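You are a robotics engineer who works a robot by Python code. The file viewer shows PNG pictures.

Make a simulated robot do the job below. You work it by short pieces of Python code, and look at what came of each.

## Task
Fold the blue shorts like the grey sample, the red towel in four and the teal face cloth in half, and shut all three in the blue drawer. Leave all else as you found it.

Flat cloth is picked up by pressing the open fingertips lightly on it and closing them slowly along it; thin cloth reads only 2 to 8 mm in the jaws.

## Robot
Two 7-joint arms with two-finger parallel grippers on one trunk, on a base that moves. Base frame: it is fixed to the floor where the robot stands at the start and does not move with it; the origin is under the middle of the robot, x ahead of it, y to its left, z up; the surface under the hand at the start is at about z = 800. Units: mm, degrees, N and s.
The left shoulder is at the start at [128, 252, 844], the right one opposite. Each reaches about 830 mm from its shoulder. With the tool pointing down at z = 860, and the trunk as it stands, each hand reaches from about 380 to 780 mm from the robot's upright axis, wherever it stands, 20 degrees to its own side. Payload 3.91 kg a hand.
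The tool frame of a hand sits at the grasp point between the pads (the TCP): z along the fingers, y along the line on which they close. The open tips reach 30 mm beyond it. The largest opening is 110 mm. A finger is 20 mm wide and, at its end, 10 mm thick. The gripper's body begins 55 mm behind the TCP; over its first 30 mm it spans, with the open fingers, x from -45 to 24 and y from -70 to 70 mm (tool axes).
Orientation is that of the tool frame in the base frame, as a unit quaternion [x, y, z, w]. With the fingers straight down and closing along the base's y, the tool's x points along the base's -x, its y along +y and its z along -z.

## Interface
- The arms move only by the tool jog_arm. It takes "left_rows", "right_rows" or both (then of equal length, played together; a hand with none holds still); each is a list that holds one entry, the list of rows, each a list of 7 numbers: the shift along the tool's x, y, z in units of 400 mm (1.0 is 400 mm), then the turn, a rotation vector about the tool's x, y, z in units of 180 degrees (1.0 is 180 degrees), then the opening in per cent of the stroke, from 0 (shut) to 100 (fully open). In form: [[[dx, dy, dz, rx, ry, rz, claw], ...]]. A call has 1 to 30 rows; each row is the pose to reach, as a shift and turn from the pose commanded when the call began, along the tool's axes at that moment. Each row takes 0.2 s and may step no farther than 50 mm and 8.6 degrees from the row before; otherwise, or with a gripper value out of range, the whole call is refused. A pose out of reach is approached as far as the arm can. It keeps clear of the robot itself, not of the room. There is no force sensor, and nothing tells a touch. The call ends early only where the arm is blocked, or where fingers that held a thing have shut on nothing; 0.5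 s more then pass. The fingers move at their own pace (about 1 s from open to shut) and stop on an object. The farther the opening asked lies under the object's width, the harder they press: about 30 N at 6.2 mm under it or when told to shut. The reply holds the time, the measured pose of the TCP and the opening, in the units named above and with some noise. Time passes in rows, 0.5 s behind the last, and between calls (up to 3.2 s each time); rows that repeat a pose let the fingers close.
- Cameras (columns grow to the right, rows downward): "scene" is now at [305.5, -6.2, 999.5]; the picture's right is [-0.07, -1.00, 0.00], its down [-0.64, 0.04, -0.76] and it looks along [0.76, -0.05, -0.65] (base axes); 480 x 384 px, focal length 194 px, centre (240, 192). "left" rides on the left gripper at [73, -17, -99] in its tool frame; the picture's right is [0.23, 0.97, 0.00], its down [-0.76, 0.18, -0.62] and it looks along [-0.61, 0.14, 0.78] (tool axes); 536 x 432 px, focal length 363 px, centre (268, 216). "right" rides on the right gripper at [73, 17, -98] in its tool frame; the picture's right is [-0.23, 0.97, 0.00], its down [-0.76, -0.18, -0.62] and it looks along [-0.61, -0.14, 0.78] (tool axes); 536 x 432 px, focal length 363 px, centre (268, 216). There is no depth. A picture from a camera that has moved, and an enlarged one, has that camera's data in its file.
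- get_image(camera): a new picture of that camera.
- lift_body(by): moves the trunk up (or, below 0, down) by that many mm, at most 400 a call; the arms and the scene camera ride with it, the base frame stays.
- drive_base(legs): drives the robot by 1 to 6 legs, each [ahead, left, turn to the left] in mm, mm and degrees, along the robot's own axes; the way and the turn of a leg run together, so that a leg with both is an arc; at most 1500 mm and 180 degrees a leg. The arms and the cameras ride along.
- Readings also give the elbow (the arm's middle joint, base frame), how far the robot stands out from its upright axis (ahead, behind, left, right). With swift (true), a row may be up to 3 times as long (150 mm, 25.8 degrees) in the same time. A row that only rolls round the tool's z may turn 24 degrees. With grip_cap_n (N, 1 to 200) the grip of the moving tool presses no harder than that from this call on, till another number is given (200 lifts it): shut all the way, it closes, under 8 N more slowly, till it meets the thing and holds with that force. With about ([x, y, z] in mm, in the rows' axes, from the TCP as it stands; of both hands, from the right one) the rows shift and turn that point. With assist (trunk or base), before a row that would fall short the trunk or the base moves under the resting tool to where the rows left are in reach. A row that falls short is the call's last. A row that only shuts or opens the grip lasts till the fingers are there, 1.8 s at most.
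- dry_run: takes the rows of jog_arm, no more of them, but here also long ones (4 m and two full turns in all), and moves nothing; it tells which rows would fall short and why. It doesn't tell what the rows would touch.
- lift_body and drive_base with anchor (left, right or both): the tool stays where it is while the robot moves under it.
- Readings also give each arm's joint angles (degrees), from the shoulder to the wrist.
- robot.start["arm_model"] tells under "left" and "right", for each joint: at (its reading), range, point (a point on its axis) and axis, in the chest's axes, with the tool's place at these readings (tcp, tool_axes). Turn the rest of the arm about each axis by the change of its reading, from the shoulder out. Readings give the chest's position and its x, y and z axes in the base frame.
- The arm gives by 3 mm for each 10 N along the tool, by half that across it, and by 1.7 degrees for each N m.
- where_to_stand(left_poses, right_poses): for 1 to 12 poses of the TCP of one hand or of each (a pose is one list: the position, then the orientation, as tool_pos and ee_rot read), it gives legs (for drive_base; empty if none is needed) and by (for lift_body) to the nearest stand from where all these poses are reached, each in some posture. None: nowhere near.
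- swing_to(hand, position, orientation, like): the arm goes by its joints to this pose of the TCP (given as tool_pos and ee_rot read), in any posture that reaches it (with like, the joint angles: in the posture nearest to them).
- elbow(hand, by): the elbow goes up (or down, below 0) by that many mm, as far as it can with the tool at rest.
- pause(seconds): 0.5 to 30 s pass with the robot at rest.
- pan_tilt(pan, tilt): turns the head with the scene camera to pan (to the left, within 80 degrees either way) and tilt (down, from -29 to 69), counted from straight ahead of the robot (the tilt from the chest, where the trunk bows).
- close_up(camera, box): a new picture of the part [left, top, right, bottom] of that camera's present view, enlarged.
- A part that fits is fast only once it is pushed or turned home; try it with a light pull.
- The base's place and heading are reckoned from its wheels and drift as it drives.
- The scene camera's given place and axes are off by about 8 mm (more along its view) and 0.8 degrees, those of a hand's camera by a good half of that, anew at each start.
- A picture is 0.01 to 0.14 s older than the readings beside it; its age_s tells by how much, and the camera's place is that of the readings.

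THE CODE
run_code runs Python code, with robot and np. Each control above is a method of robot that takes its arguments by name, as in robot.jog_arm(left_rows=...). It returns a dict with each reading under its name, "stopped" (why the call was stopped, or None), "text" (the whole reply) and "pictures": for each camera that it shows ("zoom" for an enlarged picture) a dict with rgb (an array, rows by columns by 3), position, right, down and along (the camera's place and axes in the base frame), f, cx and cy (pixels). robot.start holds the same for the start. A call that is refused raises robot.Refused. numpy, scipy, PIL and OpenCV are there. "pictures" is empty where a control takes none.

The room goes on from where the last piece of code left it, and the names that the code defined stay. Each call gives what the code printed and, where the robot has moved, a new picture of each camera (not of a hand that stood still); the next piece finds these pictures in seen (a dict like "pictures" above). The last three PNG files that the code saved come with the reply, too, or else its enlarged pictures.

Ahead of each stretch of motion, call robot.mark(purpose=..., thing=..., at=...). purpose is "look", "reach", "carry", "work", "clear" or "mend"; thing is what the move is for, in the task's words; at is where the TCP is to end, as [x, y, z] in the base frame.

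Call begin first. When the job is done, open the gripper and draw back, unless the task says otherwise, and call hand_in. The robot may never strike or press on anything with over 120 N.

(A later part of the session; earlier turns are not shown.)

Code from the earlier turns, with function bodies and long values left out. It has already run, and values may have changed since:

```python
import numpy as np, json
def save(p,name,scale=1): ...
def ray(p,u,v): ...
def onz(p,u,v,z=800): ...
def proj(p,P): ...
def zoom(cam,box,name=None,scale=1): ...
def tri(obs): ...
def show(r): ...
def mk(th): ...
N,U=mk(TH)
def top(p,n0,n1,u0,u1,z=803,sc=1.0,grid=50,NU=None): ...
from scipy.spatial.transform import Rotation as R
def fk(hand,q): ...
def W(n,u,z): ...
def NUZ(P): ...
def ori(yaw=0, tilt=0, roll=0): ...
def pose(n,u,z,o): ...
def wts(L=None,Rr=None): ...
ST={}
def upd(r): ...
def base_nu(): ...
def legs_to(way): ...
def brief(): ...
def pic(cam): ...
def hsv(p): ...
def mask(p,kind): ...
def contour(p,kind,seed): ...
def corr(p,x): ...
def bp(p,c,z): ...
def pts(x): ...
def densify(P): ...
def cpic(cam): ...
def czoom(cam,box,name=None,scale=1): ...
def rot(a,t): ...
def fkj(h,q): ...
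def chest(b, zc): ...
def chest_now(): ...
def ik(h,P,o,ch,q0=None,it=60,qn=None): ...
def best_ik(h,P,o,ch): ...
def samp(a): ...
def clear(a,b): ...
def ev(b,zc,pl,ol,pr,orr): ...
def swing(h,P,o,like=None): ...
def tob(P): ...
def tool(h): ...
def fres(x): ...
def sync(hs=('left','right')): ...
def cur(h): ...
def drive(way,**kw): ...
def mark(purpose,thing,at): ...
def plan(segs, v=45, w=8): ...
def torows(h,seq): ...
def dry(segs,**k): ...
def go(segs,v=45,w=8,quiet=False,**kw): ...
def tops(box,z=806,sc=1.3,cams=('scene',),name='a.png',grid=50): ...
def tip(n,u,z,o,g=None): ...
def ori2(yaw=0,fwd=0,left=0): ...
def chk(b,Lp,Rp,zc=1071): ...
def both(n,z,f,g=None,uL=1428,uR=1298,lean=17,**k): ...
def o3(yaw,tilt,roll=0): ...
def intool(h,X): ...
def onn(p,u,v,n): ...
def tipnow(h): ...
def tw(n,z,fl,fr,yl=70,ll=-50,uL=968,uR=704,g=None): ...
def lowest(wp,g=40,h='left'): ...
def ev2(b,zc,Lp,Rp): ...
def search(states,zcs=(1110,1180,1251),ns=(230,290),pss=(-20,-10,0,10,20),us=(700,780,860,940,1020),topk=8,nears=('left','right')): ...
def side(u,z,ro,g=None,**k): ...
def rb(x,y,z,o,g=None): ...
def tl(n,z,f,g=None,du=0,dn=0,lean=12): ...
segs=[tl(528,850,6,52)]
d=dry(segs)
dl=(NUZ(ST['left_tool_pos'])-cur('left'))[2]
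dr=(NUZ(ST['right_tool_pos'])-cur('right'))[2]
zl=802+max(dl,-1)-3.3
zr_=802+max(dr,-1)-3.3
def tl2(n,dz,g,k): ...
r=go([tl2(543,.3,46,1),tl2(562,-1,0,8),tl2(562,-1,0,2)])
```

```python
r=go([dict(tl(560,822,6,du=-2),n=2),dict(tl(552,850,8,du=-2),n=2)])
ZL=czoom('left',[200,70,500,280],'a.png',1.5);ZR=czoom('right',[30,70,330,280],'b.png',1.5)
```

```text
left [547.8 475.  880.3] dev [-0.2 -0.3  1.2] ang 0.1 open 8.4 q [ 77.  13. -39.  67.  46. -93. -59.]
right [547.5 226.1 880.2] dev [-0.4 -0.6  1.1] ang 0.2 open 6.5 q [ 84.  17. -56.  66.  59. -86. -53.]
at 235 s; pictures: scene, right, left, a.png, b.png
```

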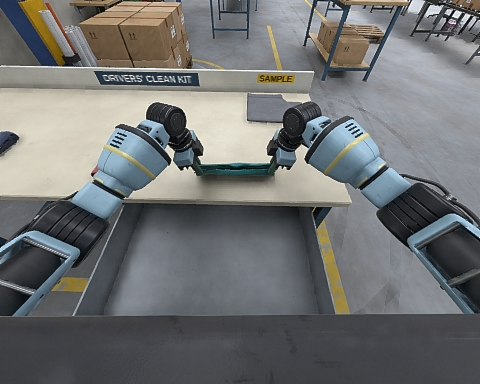

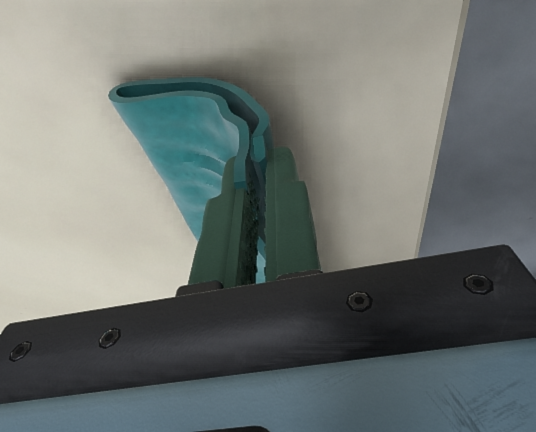

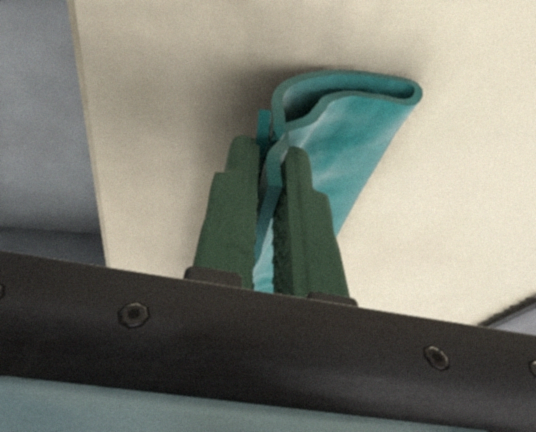

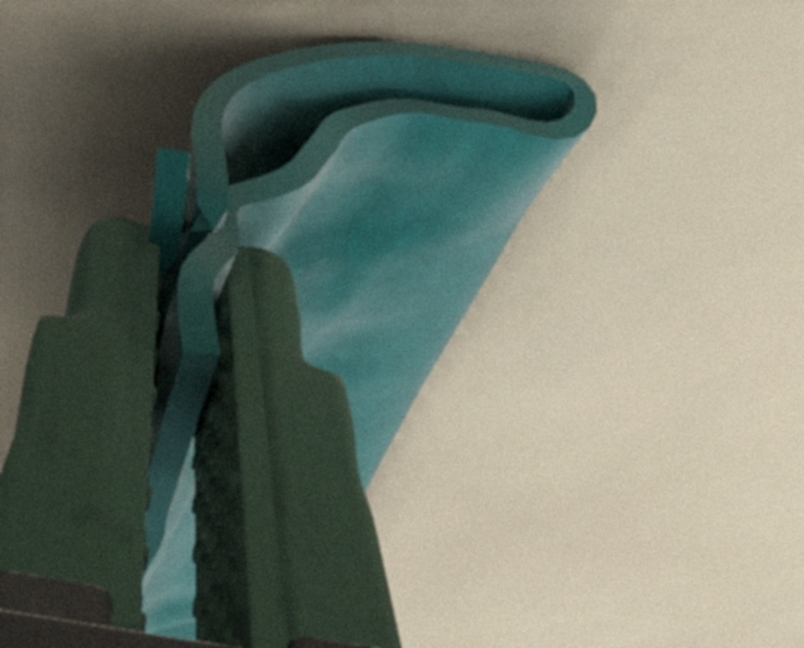

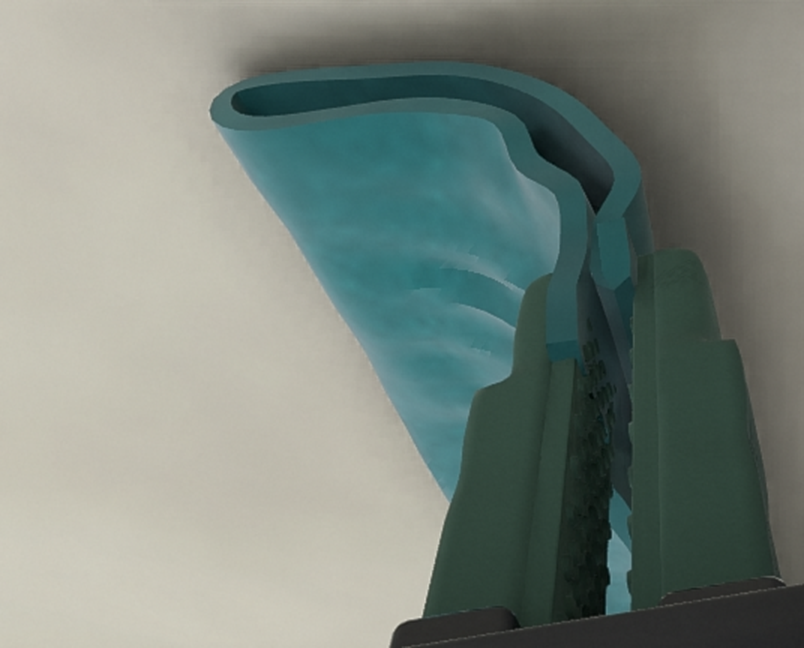

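```python
DW=dict(l=741,r=95,f=115,e=468,top=764,ftop=773,fl=640)
def gpts(h,P,o,g):
    sy=-17 if h=='left' else 17
    L=np.linspace
    pts=[(x,y,z) for x in(-45,-10,24) for y in L(-70,70,7) for z in(-55,-70,-90)]
    pts+=[(73+a,sy+b,-99+c) for a in(-18,5,25) for b in(-22,0,22) for c in(-30,-8,15)]
    pts+=[(x,s_*(g/2+t),z) for x in(-10,10) for s_ in(-1,1) for t,z in((0,30),(10,30),(12,10),(16,-10),(20,-50))]
    pts+=[(rr*np.cos(t),rr*np.sin(t),z) for t in L(0,6.28,12) for rr,z in((45,-110),(50,-135),(68,-170),(68,-200))]
    return P+o.apply(np.array(pts,float))
def boxd(X,lo,hi):
    d=np.maximum(np.array(lo)-X,X-np.array(hi));return (np.linalg.norm(np.maximum(d,0),axis=1)+np.minimum(d.max(1),0)).min()
def roomcheck(segs):
    tr=plan(segs);out={}
    for h in tr:
        for i,(P,o,g) in enumerate(tr[h]):
            X=gpts(h,P,o,g);n_=X@N;u_=X@U;Y=np.c_[n_-.031*(u_-420),u_+.031*(n_-300),X[:,2]]
            for nm,lo,hi in(('bench',(DW['e'],-30,770),(1220,1750,800)),('wallL',(DW['f'],DW['l'],620),(600,DW['l']+6,DW['top'])),('wallR',(DW['f'],DW['r']-6,620),(600,DW['r'],DW['top'])),('front',(DW['f']-16,65,615),(DW['f'],775,DW['ftop'])),('floor',(DW['f'],DW['r'],620),(600,DW['l'],DW['fl']))):
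                d=boxd(Y,lo,hi)
                if d<out.get((h,nm),(45,0))[0]: out[(h,nm)]=(round(float(d)),i+1)
    print('room',out)
def tt(n,z,f,du,lr,g=None,k=1): return dict(left=tip(n,469+du,z,ori2(-90,f,-10),g),right=tip(n-4,233+du,z,ori2(90,f,lr),g),n=k)
segs=[tt(520,895,14,-10,10,k=2),tt(465,900,22,-50,4,k=2),tt(425,850,28,-83,-2,k=2),tt(418,755,30,-83,-7,k=3),tt(385,712,18,-83,-8,k=3),tt(348,680,5,-83,-8,k=3),tt(322,658,-6,-83,-8,k=3)]
roomcheck(segs);d=dry(segs)
```

```text
room {('left', 'bench'): (37, 8), ('left', 'floor'): (15, 18), ('right', 'bench'): (34, 8), ('right', 'wallR'): (17, 18), ('right', 'floor'): (16, 18)}
DRY 18 every row is in reach
at 236 s; pictures: scene
```

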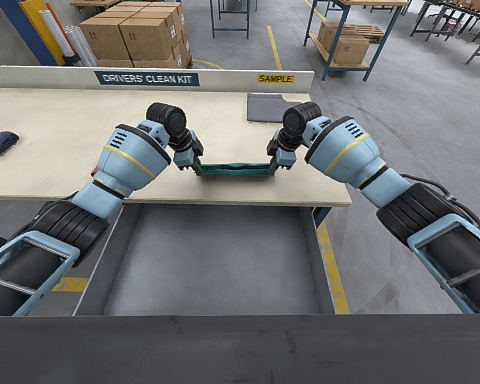

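```python
segs=[tt(520,895,14,-10,10,k=2),tt(470,900,22,-50,4,k=2),tt(438,850,30,-83,-2,k=2),tt(434,755,32,-83,-7,k=3),tt(404,712,20,-83,-8,k=3),tt(370,680,7,-83,-8,k=3),tt(346,658,-4,-83,-8,k=3)]
roomcheck(segs);d=dry(segs)
if 'every row is in reach' in d['text']: r=go(segs)
ZL=czoom('left',[200,50,536,300],'a.png',1.5);ZR=czoom('right',[0,50,336,300],'b.png',1.5)
```

```text
room {('left', 'bench'): (22, 8), ('left', 'floor'): (16, 18), ('right', 'bench'): (20, 8), ('right', 'wallR'): (17, 18), ('right', 'floor'): (16, 18)}
DRY 18 every row is in reach
left [348.1 390.7 687.5] dev [ 0.  -0.5  0. ] ang 0.3 open 7.6 q [ 51.  12. -53.  82.  39. -86. -42.]
right [342.9 154.4 688.8] dev [-1.2  0.2  1.2] ang 0.5 open 6.5 q [ 61.  31. -70.  90.  45. -89. -36.]
at 240 s; pictures: scene, right, left, a.png, b.png
```

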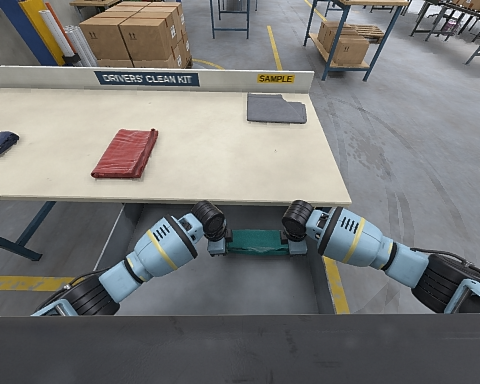

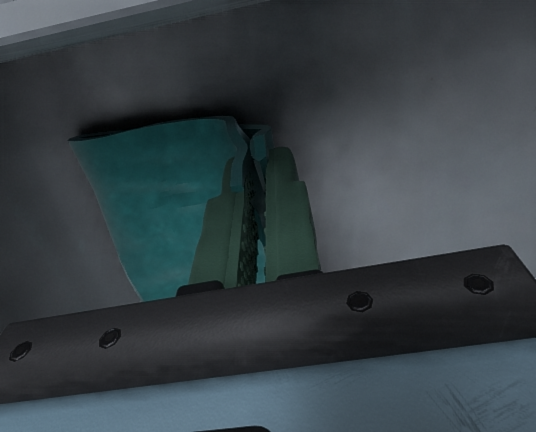

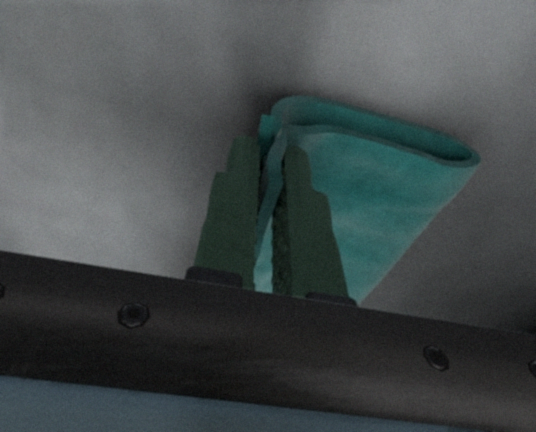

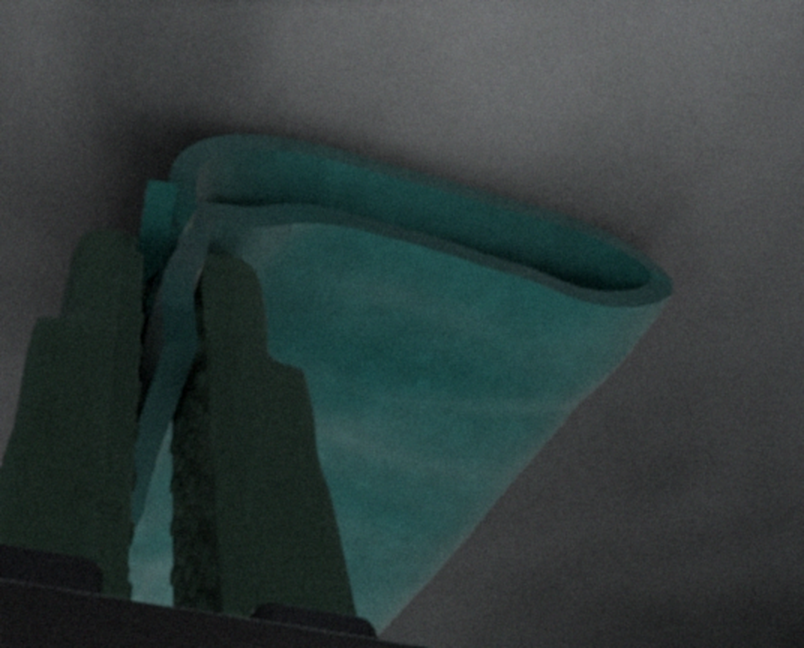

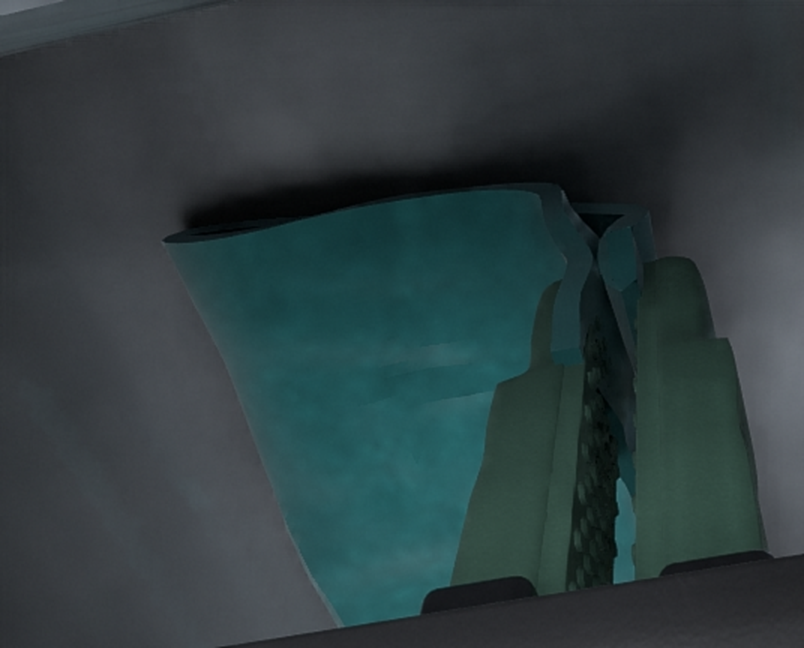

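```python
mark("clear","teal face cloth",(380,400,930))
segs=[tt(342,657,-4,-83,-8,36,k=3),tt(290,657,0,-83,-8,40,k=3),tt(262,680,2,-83,-8,44,k=2),tt(280,800,5,-70,-4,50,k=3),
      dict(left=tip(400,520,900,ori2(-90,5,-10),70),right=tip(380,230,900,ori2(90,5,8),70))]
roomcheck(segs);d=dry(segs)
if 'every row is in reach' in d['text']: r=go(segs)
tops((200,550,60,500),name='c.png',z=646,sc=2,grid=20)
Z=czoom('scene',[200,205,330,295],'a.png',2)
```

```text
room {('left', 'bench'): (43, 1), ('left', 'floor'): (13, 3), ('right', 'bench'): (40, 1), ('right', 'wallR'): (16, 2), ('right', 'floor'): (14, 3)}
DRY 16 every row is in reach
left [396.8 524.9 930.7] dev [-0.6 -0.3  1.3] ang 0.2 open 69.5 q [  73.   38.  -49.  110.   66. -101.  -34.]
right [376.8 225.6 930.7] dev [-0.6 -0.2  1.1] ang 0.3 open 70.3 q [  78.   31.  -57.  112.   64. -102.  -23.]
at 244 s; pictures: scene, right, left, c.png, a.png
```

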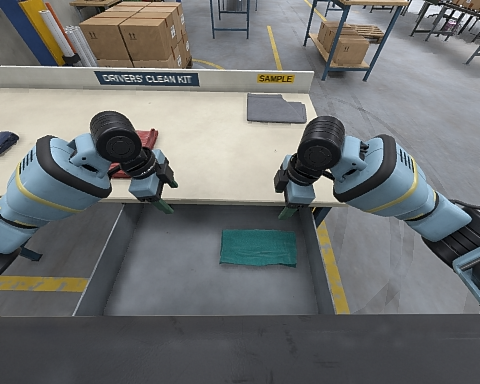

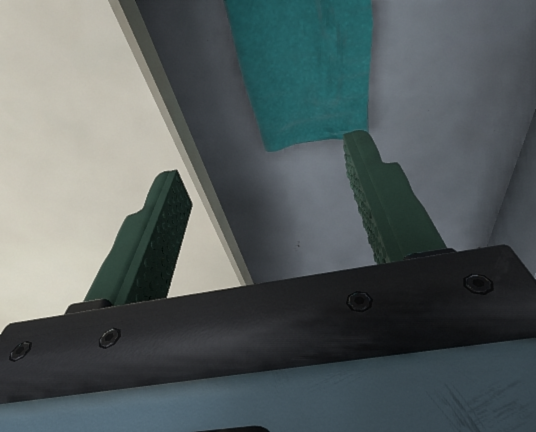

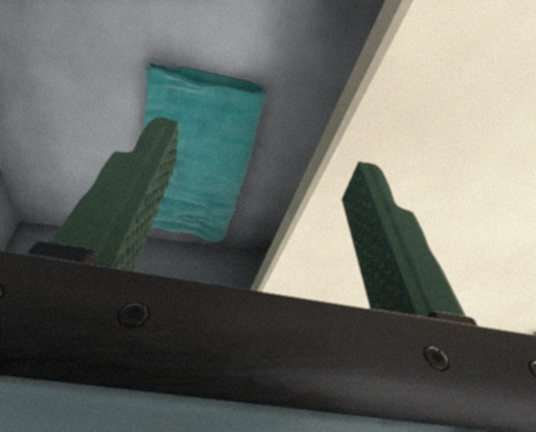

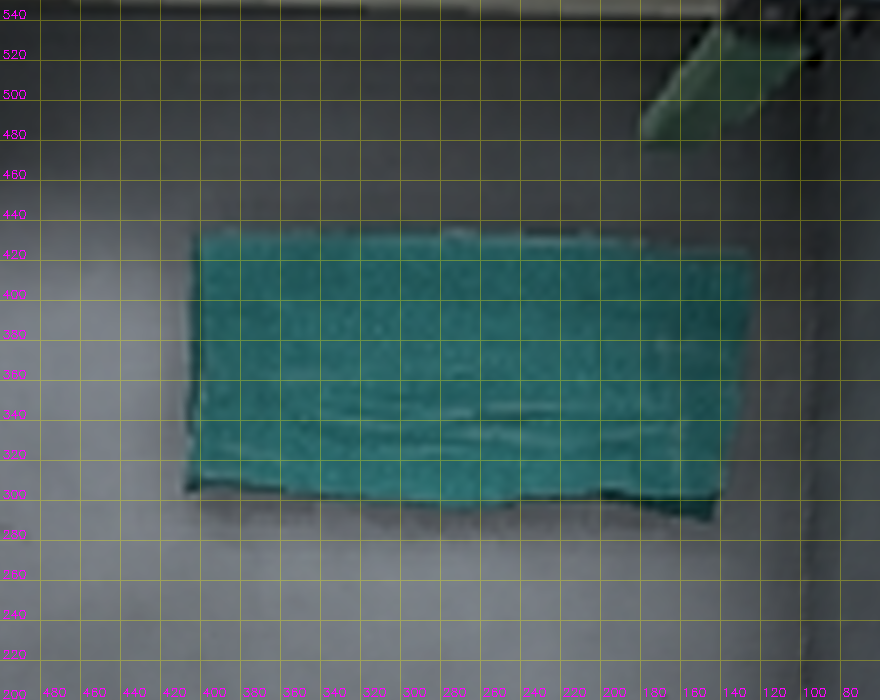

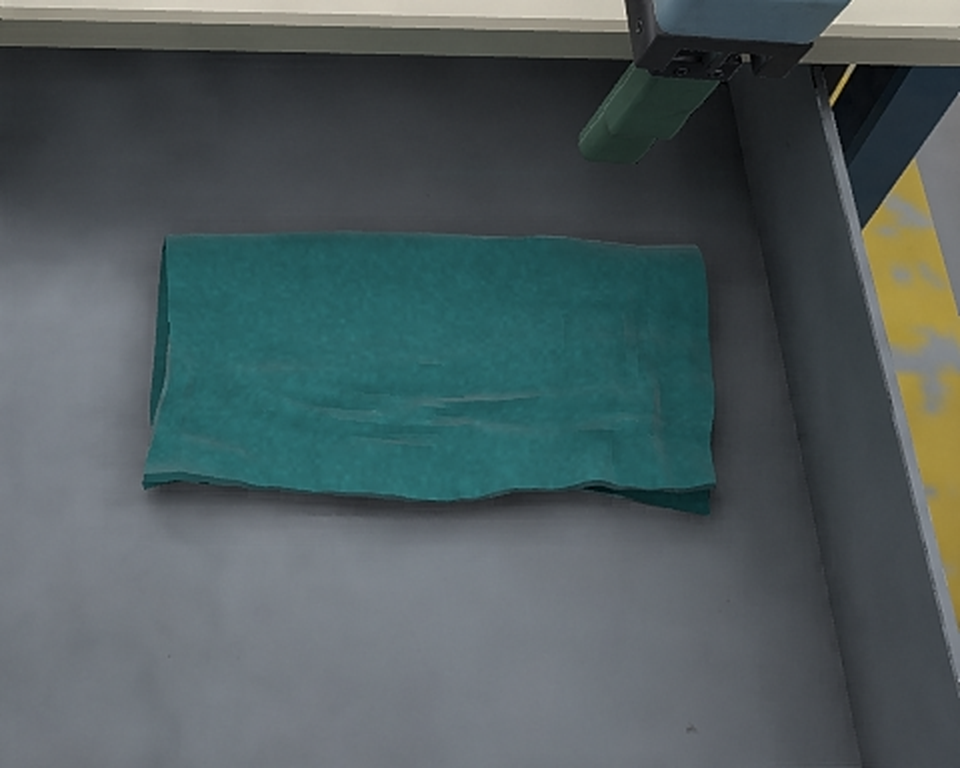

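```python
ZL=czoom('left',[130,40,290,150],'a.png',1.8)
pl=cpic('left');pr=cpic('right')
X,e=tri([(Z,166/2,237/2),(pl,266,89),(pr,267,152)]);print('far left',NUZ(X).round(),e)
X,e=tri([(Z,143/2,488/2),(pl,150,65)]);print('near left',NUZ(X).round(),e)
ZT_=czoom('scene',[70,115,180,195],'b.png',2)
```

```text
far left [433. 406. 640.] [array([-2.6,  1.7]), array([-0.4,  1.8]), array([-1.5, -0.6])]
near left [307. 408. 636.] [array([ 0.6, -0.9]), array([-0.7, -0.7])]
at 244 s; pictures: a.png, b.png
```

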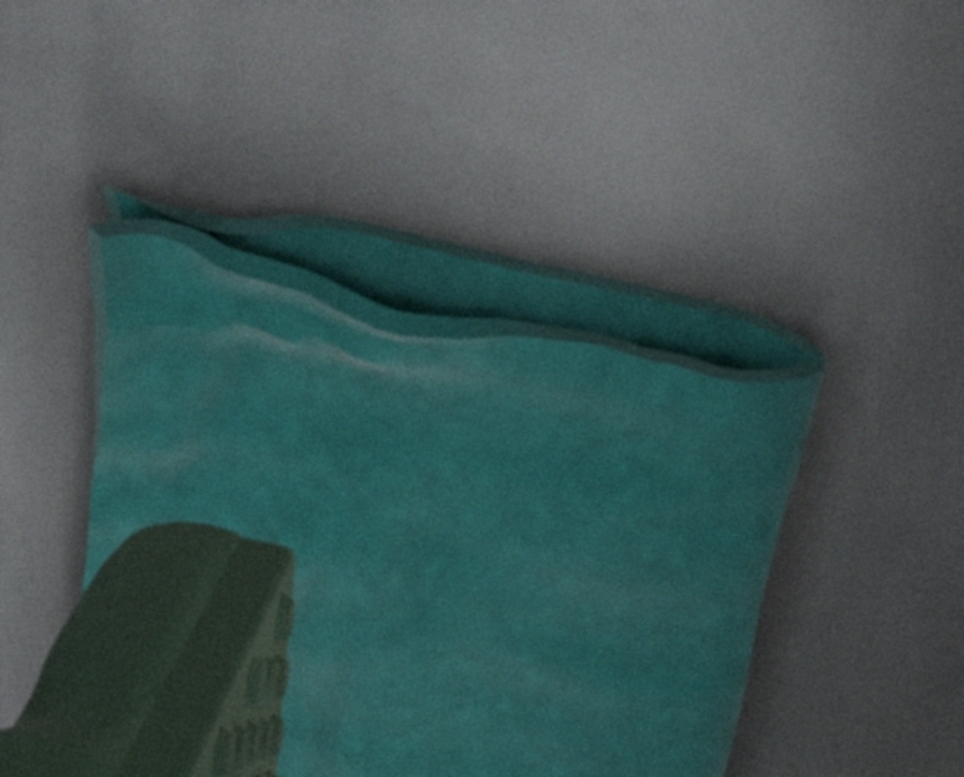

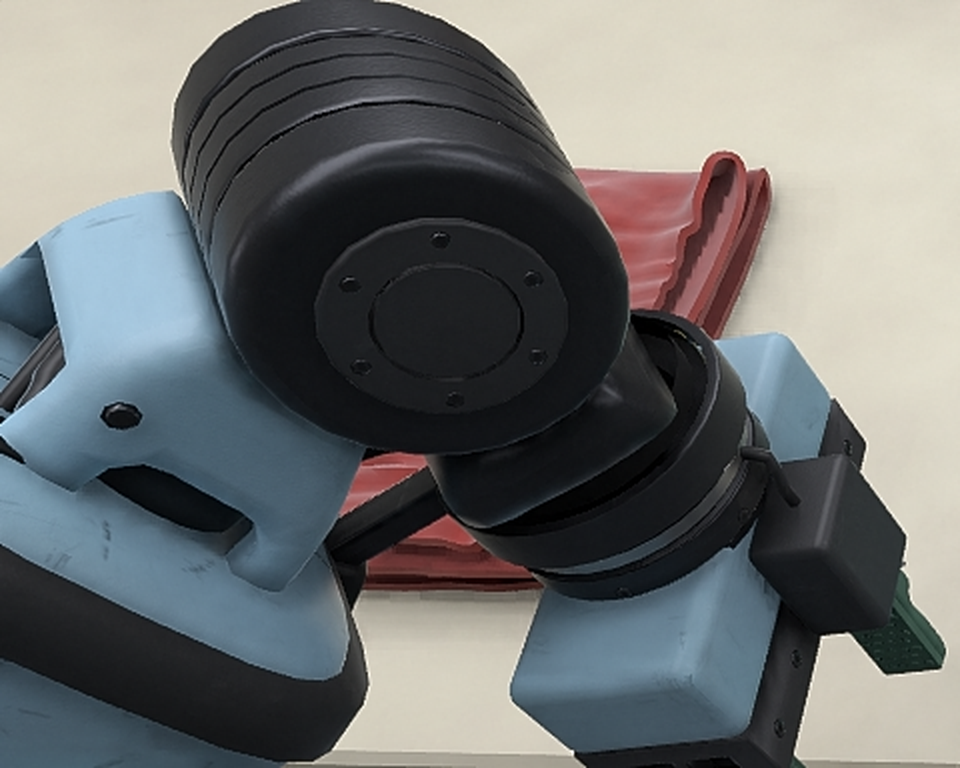

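```python
DW['fl']=631
mark("reach","red towel",(583,785,885))
r=drive([(-85,630,-17)]);brief()
tops((500,900,620,950),name='b.png',z=806,sc=2,grid=20)
oT=ori2(-90,9,0)
segs=[dict(left=tip(586,782,858,oT,66))]
d=dry(segs+[dict(left=tip(610,782,805,ori2(-90,20,0),66))])
if 'every row is in reach' in d['text'] and not r['stopped']: r=go(segs)
tops((500,700,660,900),name='c.png',z=803,sc=2.5,cams=('left','scene'),grid=20)
```

```text
t 246.5 base [-87.2 622.  -16.4] out [530.0, 280.0, 520.0, 480.0] chest [ -55.  615. 1184.] bow 22.7 travel [-436.0, 79.0]
  left [422.3 662.4 930.3] open 69.5 q [72.8, 37.9, -48.6, 110.4, 65.7, -101.1, -33.5] elb [ 303.  965. 1014.]
  right [319.  380.7 930.5] open 70.3 q [77.7, 31.1, -57.3, 111.8, 64.2, -102.0, -23.4] elb [  92.  150. 1018.]
DRY 7 every row is in reach
left [582.2 781.2 888.1] dev [ 0.9 -0.8  0.5] ang 0.3 open 66.9 q [ 78.  40. -50.  79.  55. -93. -48.]
at 248 s; pictures: scene, right, left, b.png, c.png
```

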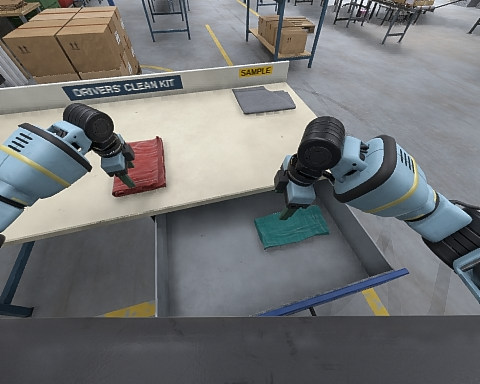

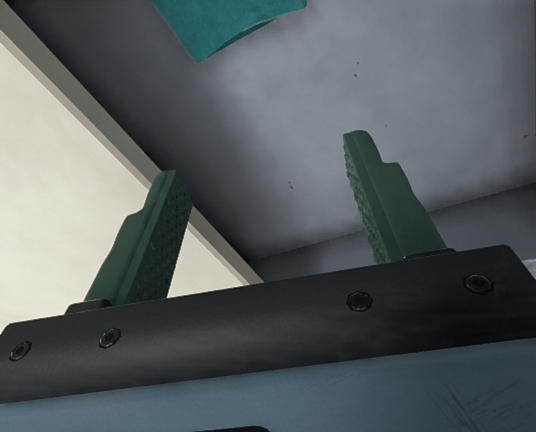

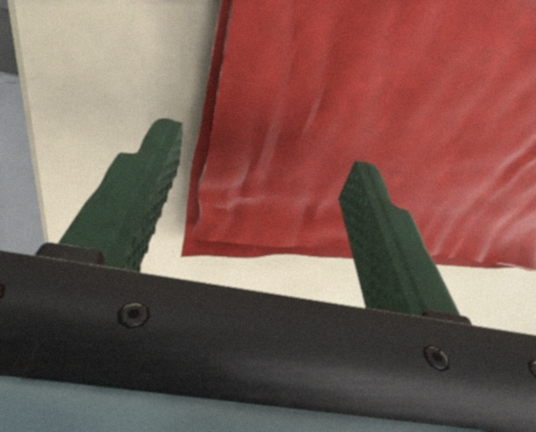

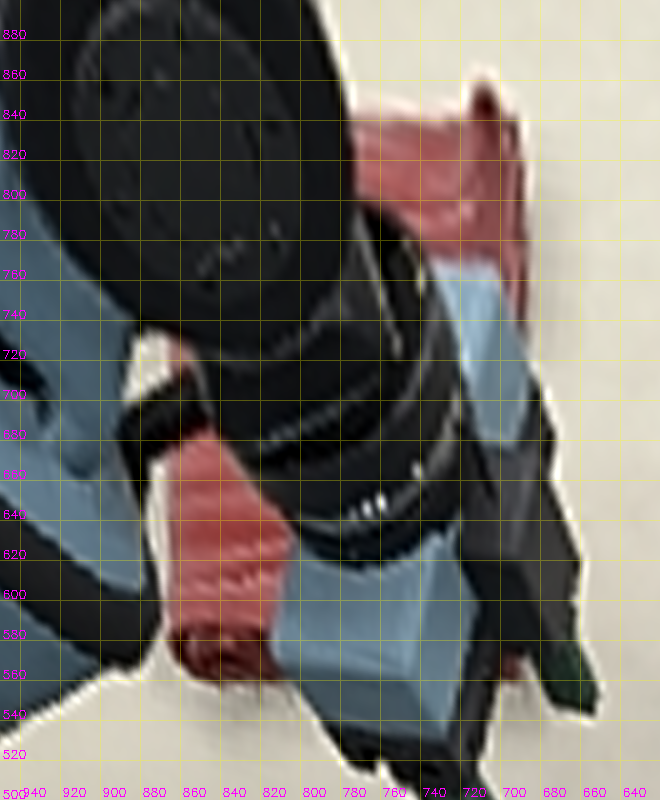

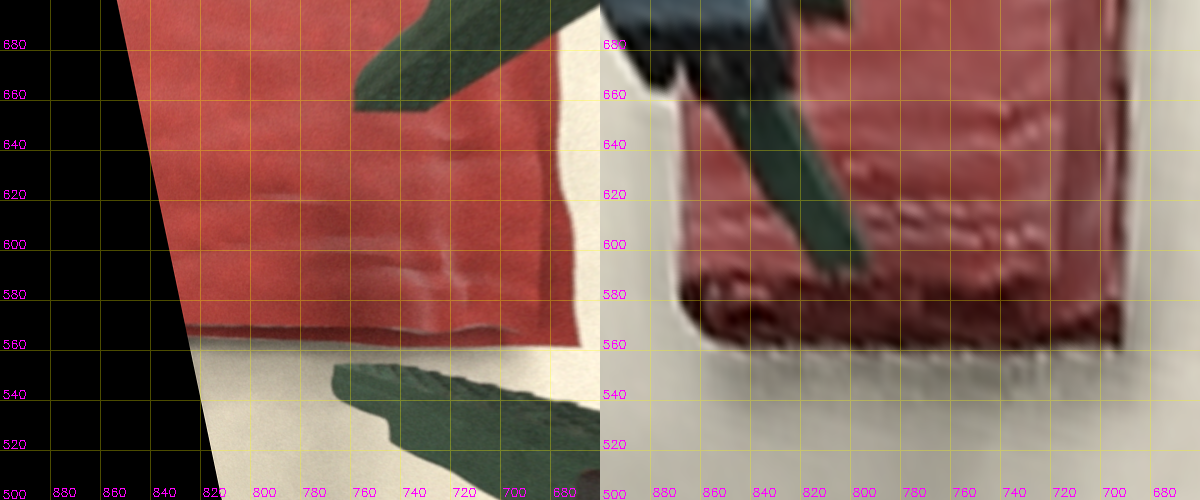

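```python
def scoop(Fn,u,zF,g,f,yaw,lean,sgn=1,gc=None):
    # far (sgn=1) pad edge rests at (Fn,u,zF); the other finger sweeps along the bench
    a=np.radians(f);return tip(Fn-sgn*g/2*np.cos(a),u,zF-g/2*np.sin(a),ori2(yaw,sgn*f,lean),g if gc is None else gc)
mark("carry","red towel, into the blue drawer",(208,365,690))
r=go([dict(left=scoop(618,782,828,66,9,-90,0),n=2),dict(left=scoop(618,782,809,66,9,-90,0),n=2)])
dl=(NUZ(ST['left_tool_pos'])-cur('left'))[2];zF=809+max(dl,-1)-3.3;print(zF)
segs=[dict(left=scoop(618,782,zF,g,np.degrees(np.arcsin(12/(g+10))),-90,0)) for g in(61,56,51,46,41,36,31,26,21)]
segs+=[dict(left=scoop(618,782,zF,19,23,-90,0,gc=g)) for g in(14,7,0,0)]
r=go(segs)
ZL=czoom('left',[150,50,420,280],'a.png',1.5);Z=czoom('scene',[95,140,175,215],'b.png',1.8)
```

```text
left [581.  780.7 835.7] dev [ 0.3 -1.3  2.2] ang 0.3 open 66.5 q [ 74.  39. -51.  76.  52. -87. -48.]
807.9316871284735
left [597.6 780.5 836.5] dev [ 0.  -1.5  4.7] ang 0.4 open 14.1 q [ 70.  41. -51.  83.  42. -77. -42.]
at 252 s; pictures: scene, left, a.png, b.png
```

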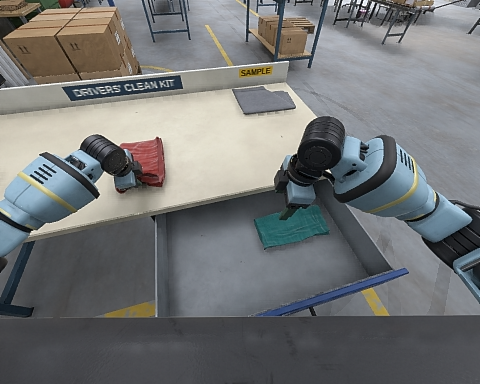

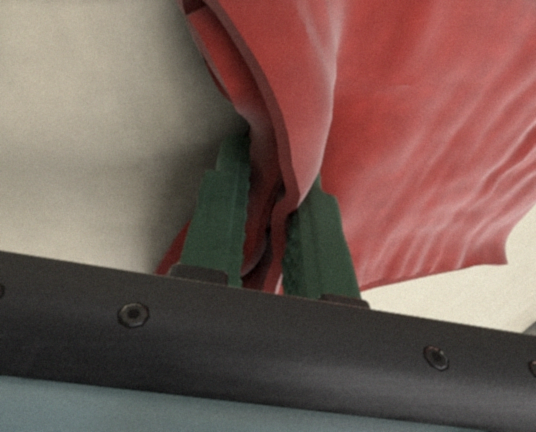

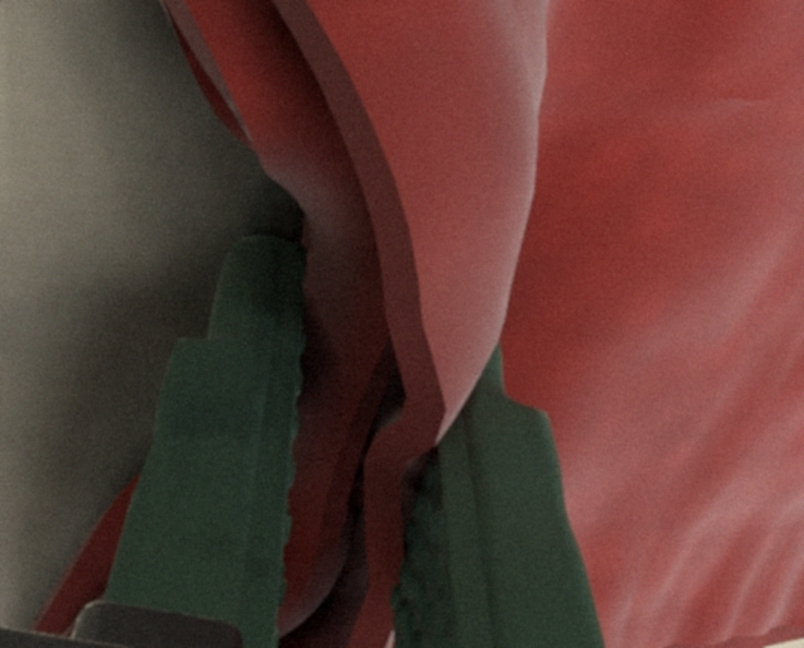

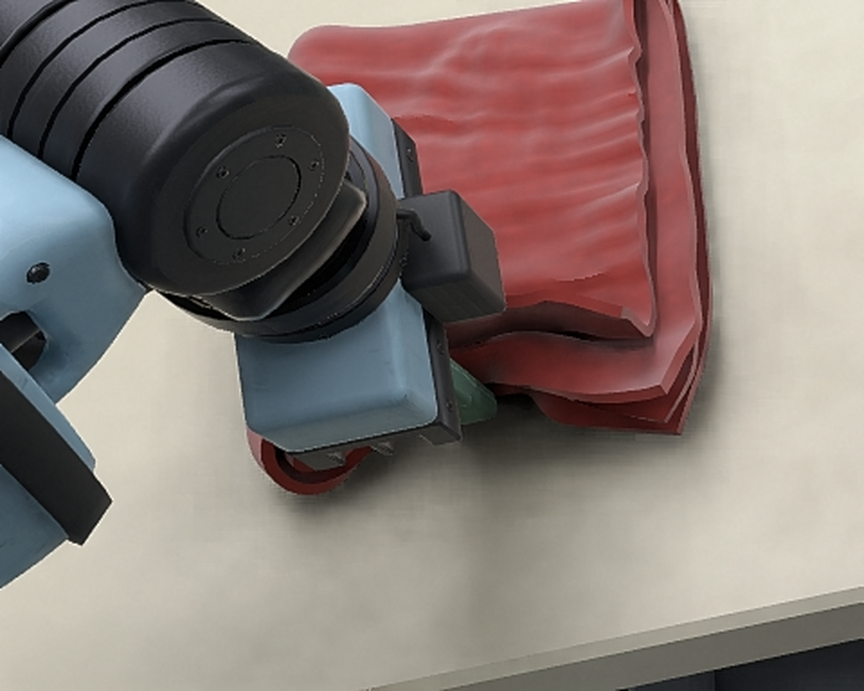

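```python
r=go([dict(left=tip(610,782,830,ori2(-90,22,0)),n=2),dict(left=tip(612,782,880,ori2(-90,18,0)),n=3)])
ZL=czoom('left',[130,0,480,290],'a.png',1.5);Z=czoom('scene',[95,130,185,210],'b.png',1.8)
```

```text
left [602.6 780.6 908.8] dev [-0.2 -1.4  0.3] ang 0.2 open 13.7 q [ 79.  42. -50.  83.  50. -88. -45.]
at 254 s; pictures: scene, left, a.png, b.png
```

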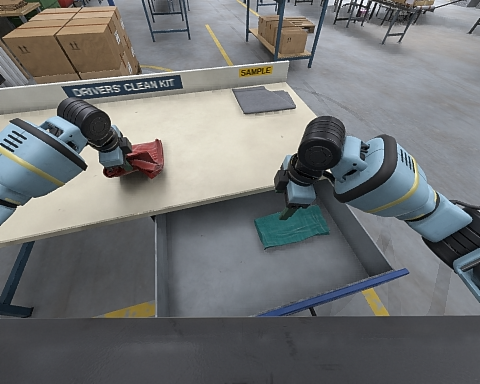

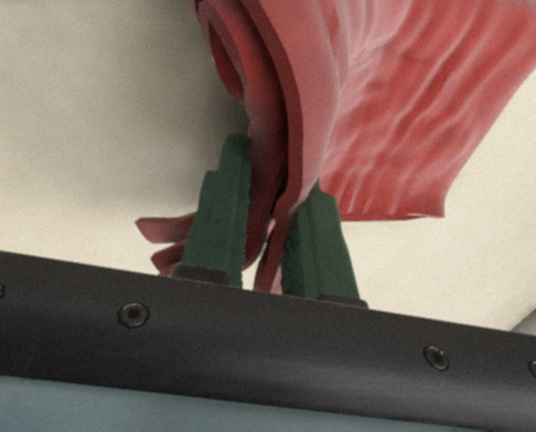

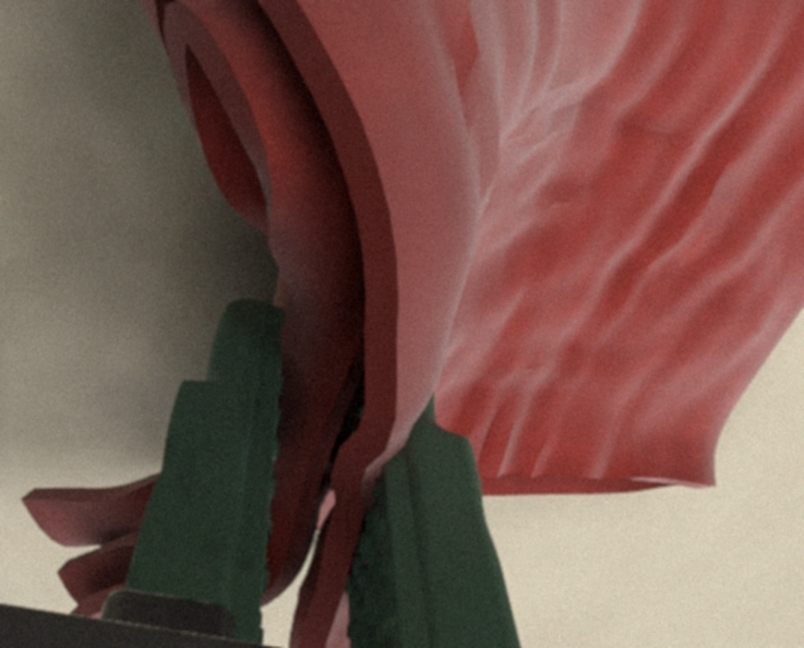

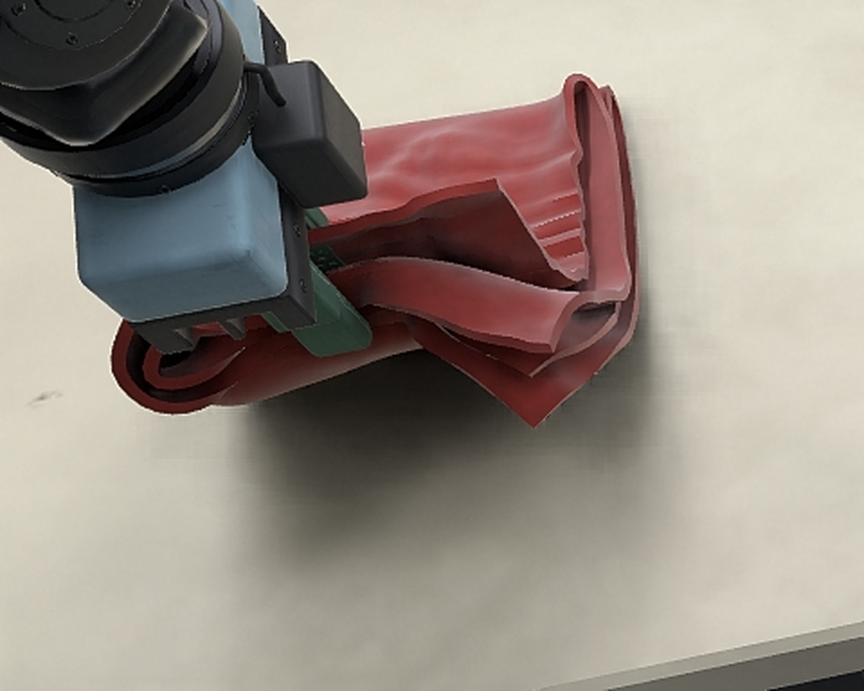

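```python
segs=[dict(left=tip(625,782,960,ori2(-90,16,0)),right=rb(420,-250,920,ori2(80,5,8),50),n=3),dict(left=tip(620,775,1050,ori2(-95,14,0)),right=rb(400,-350,920,ori2(70,5,8),50),n=3),
      dict(left=rb(500,40,1045,ori2(-180,10,0)),right=rb(400,-380,920,ori2(70,5,8),50))]
d=dry(segs)
if 'every row is in reach' in d['text']:
    r=go(segs)
    if not r['stopped']:
        r=drive([(-150,480,-8),(-205,215,-1.8)]);brief()
        print(tipnow('left'))
Z=czoom('scene',[120,60,380,300],'b.png',1.8)
```

```text
DRY 20 every row is in reach
left [ 398.9  518.1 1074.6] dev [ 0.2 -2.2  0.1] ang 0.3 open 11.8 q [ 115.   18.  -78.   96.   84. -100. -103.]
right [186.  139.1 948.8] dev [ 0.5 -1.7 -0.8] ang 0.1 open 50.2 q [ 63.  80. -43. 121.  86. -83. -33.]
t 262.9 base [-202.3  221.6   -1.8] out [580.0, 280.0, 390.0, 650.0] chest [-170.  223. 1183.] bow 22.7 travel [-435.0, 79.0]
  left [ 292.3  246.6 1074.4] open 11.8 q [115.2, 18.0, -78.4, 96.7, 83.9, -100.2, -102.7] elb [ 185.  538. 1196.]
  right [ 181.8 -174.8  949.3] open 50.2 q [63.3, 79.8, -43.3, 120.8, 85.6, -83.2, -33.2] elb [-102. -356. 1130.]
[ 297.38106061  246.52150718 1044.84086091]
at 263 s; pictures: scene, right, left, b.png
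```

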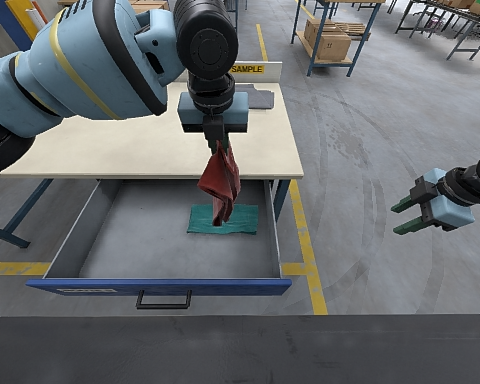

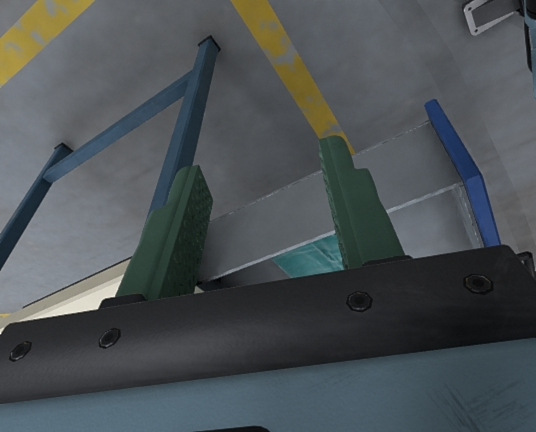

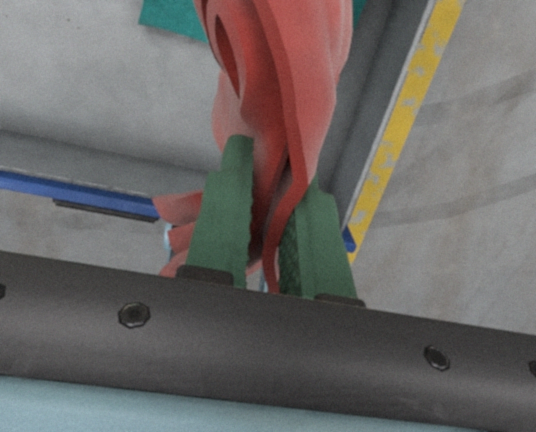

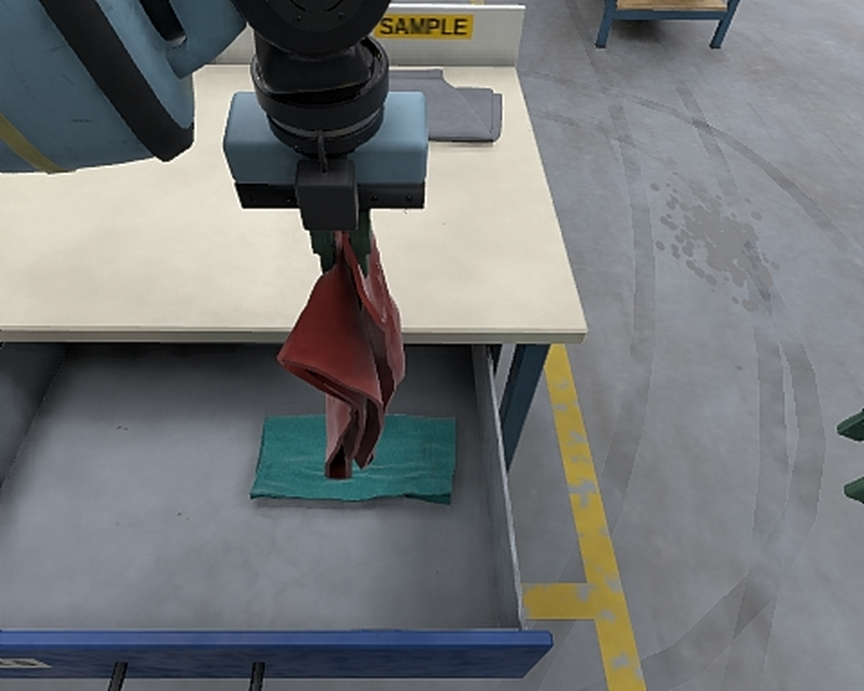

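```python
ps=cpic('scene')
def AB(X): q=NUZ(X);return np.array([q[0]-.031*(q[1]-420),q[1]+.031*(q[0]-300),q[2]]).round()
print('wallR',AB(onz(Z,491/1.8,380/1.8,764)),AB(onz(Z,519/1.8,625/1.8,764)),'front in',AB(onz(Z,500/1.8,632/1.8,773)),AB(onz(ps,40,279,773)),'edge',AB(onz(Z,400/1.8,330/1.8,800)),'wallL',AB(onz(ps,46,276,764)))
print('teal',NUZ(onz(Z,251/1.8,498/1.8,634)).round(),NUZ(onz(Z,450/1.8,503/1.8,634)).round())
def to(n,u,z,lf,f=0,g=None,k=1): return dict(left=tip(n,u,z,R.from_euler('z',-1.8,degrees=True)*ori2(-180,f,lf),g),n=k)
segs=[to(235,180,960,0,4,k=3),to(208,145,880,-2,k=3),to(208,165,845,-6,k=2),to(209,225,790,-12,k=3),to(211,290,745,-16,k=3),to(213,348,712,-18,k=3)]
roomcheck(segs+[to(213,358,655,-22,k=3)]);d=dry(segs+[to(213,358,655,-22,k=3)])
```

```text
wallR [411.  86. 764.] [116.  90. 764.] front in [107. 110. 773.] [112. 737. 773.] edge [465. 203. 800.] wallL [122. 734. 764.]
teal [310. 404. 634.] [293. 136. 634.]
room {('left', 'floor'): (20, 20)}
DRY 20 every row is in reach
at 266 s; pictures: scene
```

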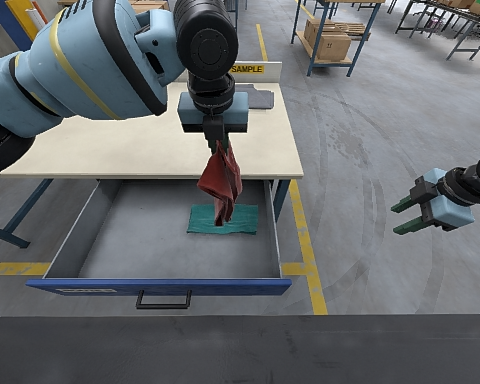

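```python
DW.update(l=736,r=89,f=110,e=465)
segs=[to(232,178,960,0,4,k=3),to(200,138,882,-2,k=3),to(200,158,848,-6,k=2),to(202,218,792,-12,k=3),to(204,283,745,-16,k=3),to(206,342,712,-18,k=3)]
r=go(segs)
Z=czoom('scene',[140,190,300,310],'b.png',2)
```

```text
left [206.8 350.8 740.5] dev [ 0.5 -0.4 -0. ] ang 0.1 open 11.8 q [  80.   43.  -94.  105.   67.  -56. -116.]
at 270 s; pictures: scene, left, b.png
```

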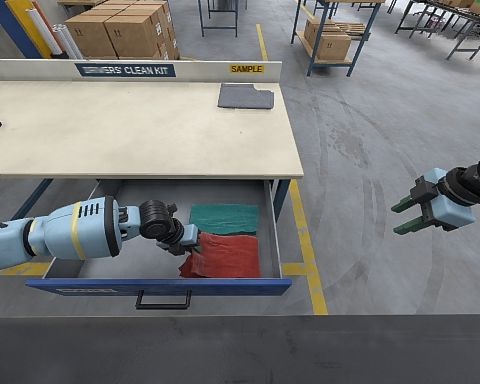

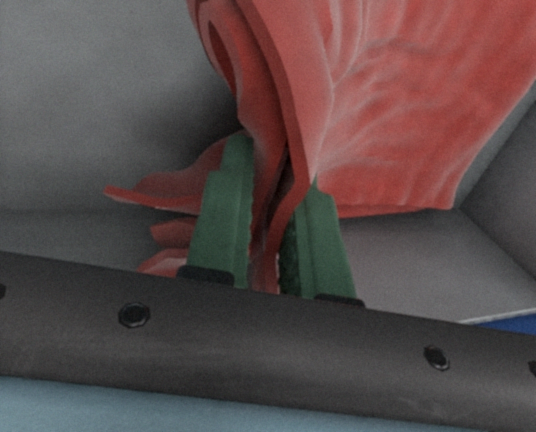

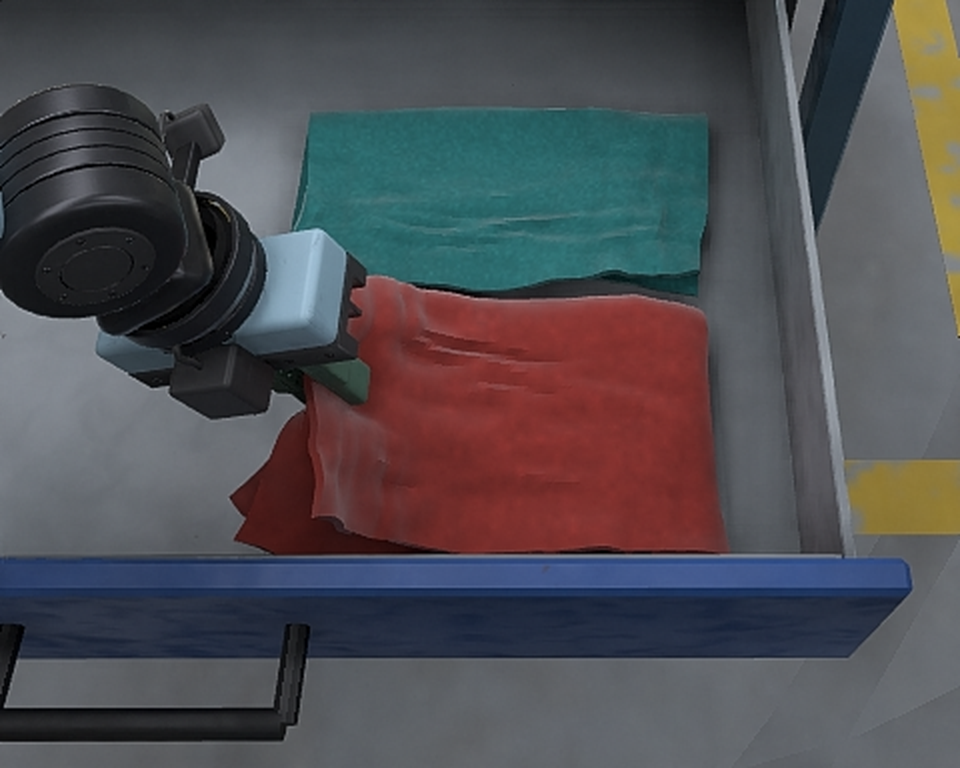

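```python
segs=[to(205,347,675,-20,k=2),to(205,352,652,-22,k=2)]
r=go(segs)
mark("clear","red towel",(350,480,930))
segs=[to(205,358,656,-22,g=46,k=3),to(206,405,662,-18,g=46,k=3),to(208,450,672,-12,g=46,k=2),to(225,470,790,-5,g=50,k=3),dict(left=tip(330,470,900,ori2(-130,5,-5),60))]
roomcheck(segs);d=dry(segs)
if 'every row is in reach' in d['text']: r=go(segs)
Z=czoom('scene',[160,190,300,300],'b.png',2)
tops((80,480,60,500),name='c.png',z=645,sc=2,grid=20)
```

```text
left [205.8 362.4 679.4] dev [ 0.5 -0.9 -0.4] ang 0.3 open 11.8 q [  73.   42.  -94.   95.   69.  -45. -125.]
room {('left', 'floor'): (13, 3)}
DRY 18 every row is in reach
left [327.7 471.9 930. ] dev [ 0.4 -0.7  0.2] ang 0.2 open 58.5 q [101.  51. -84. 100.  82. -81. -80.]
at 276 s; pictures: scene, left, b.png, c.png
```

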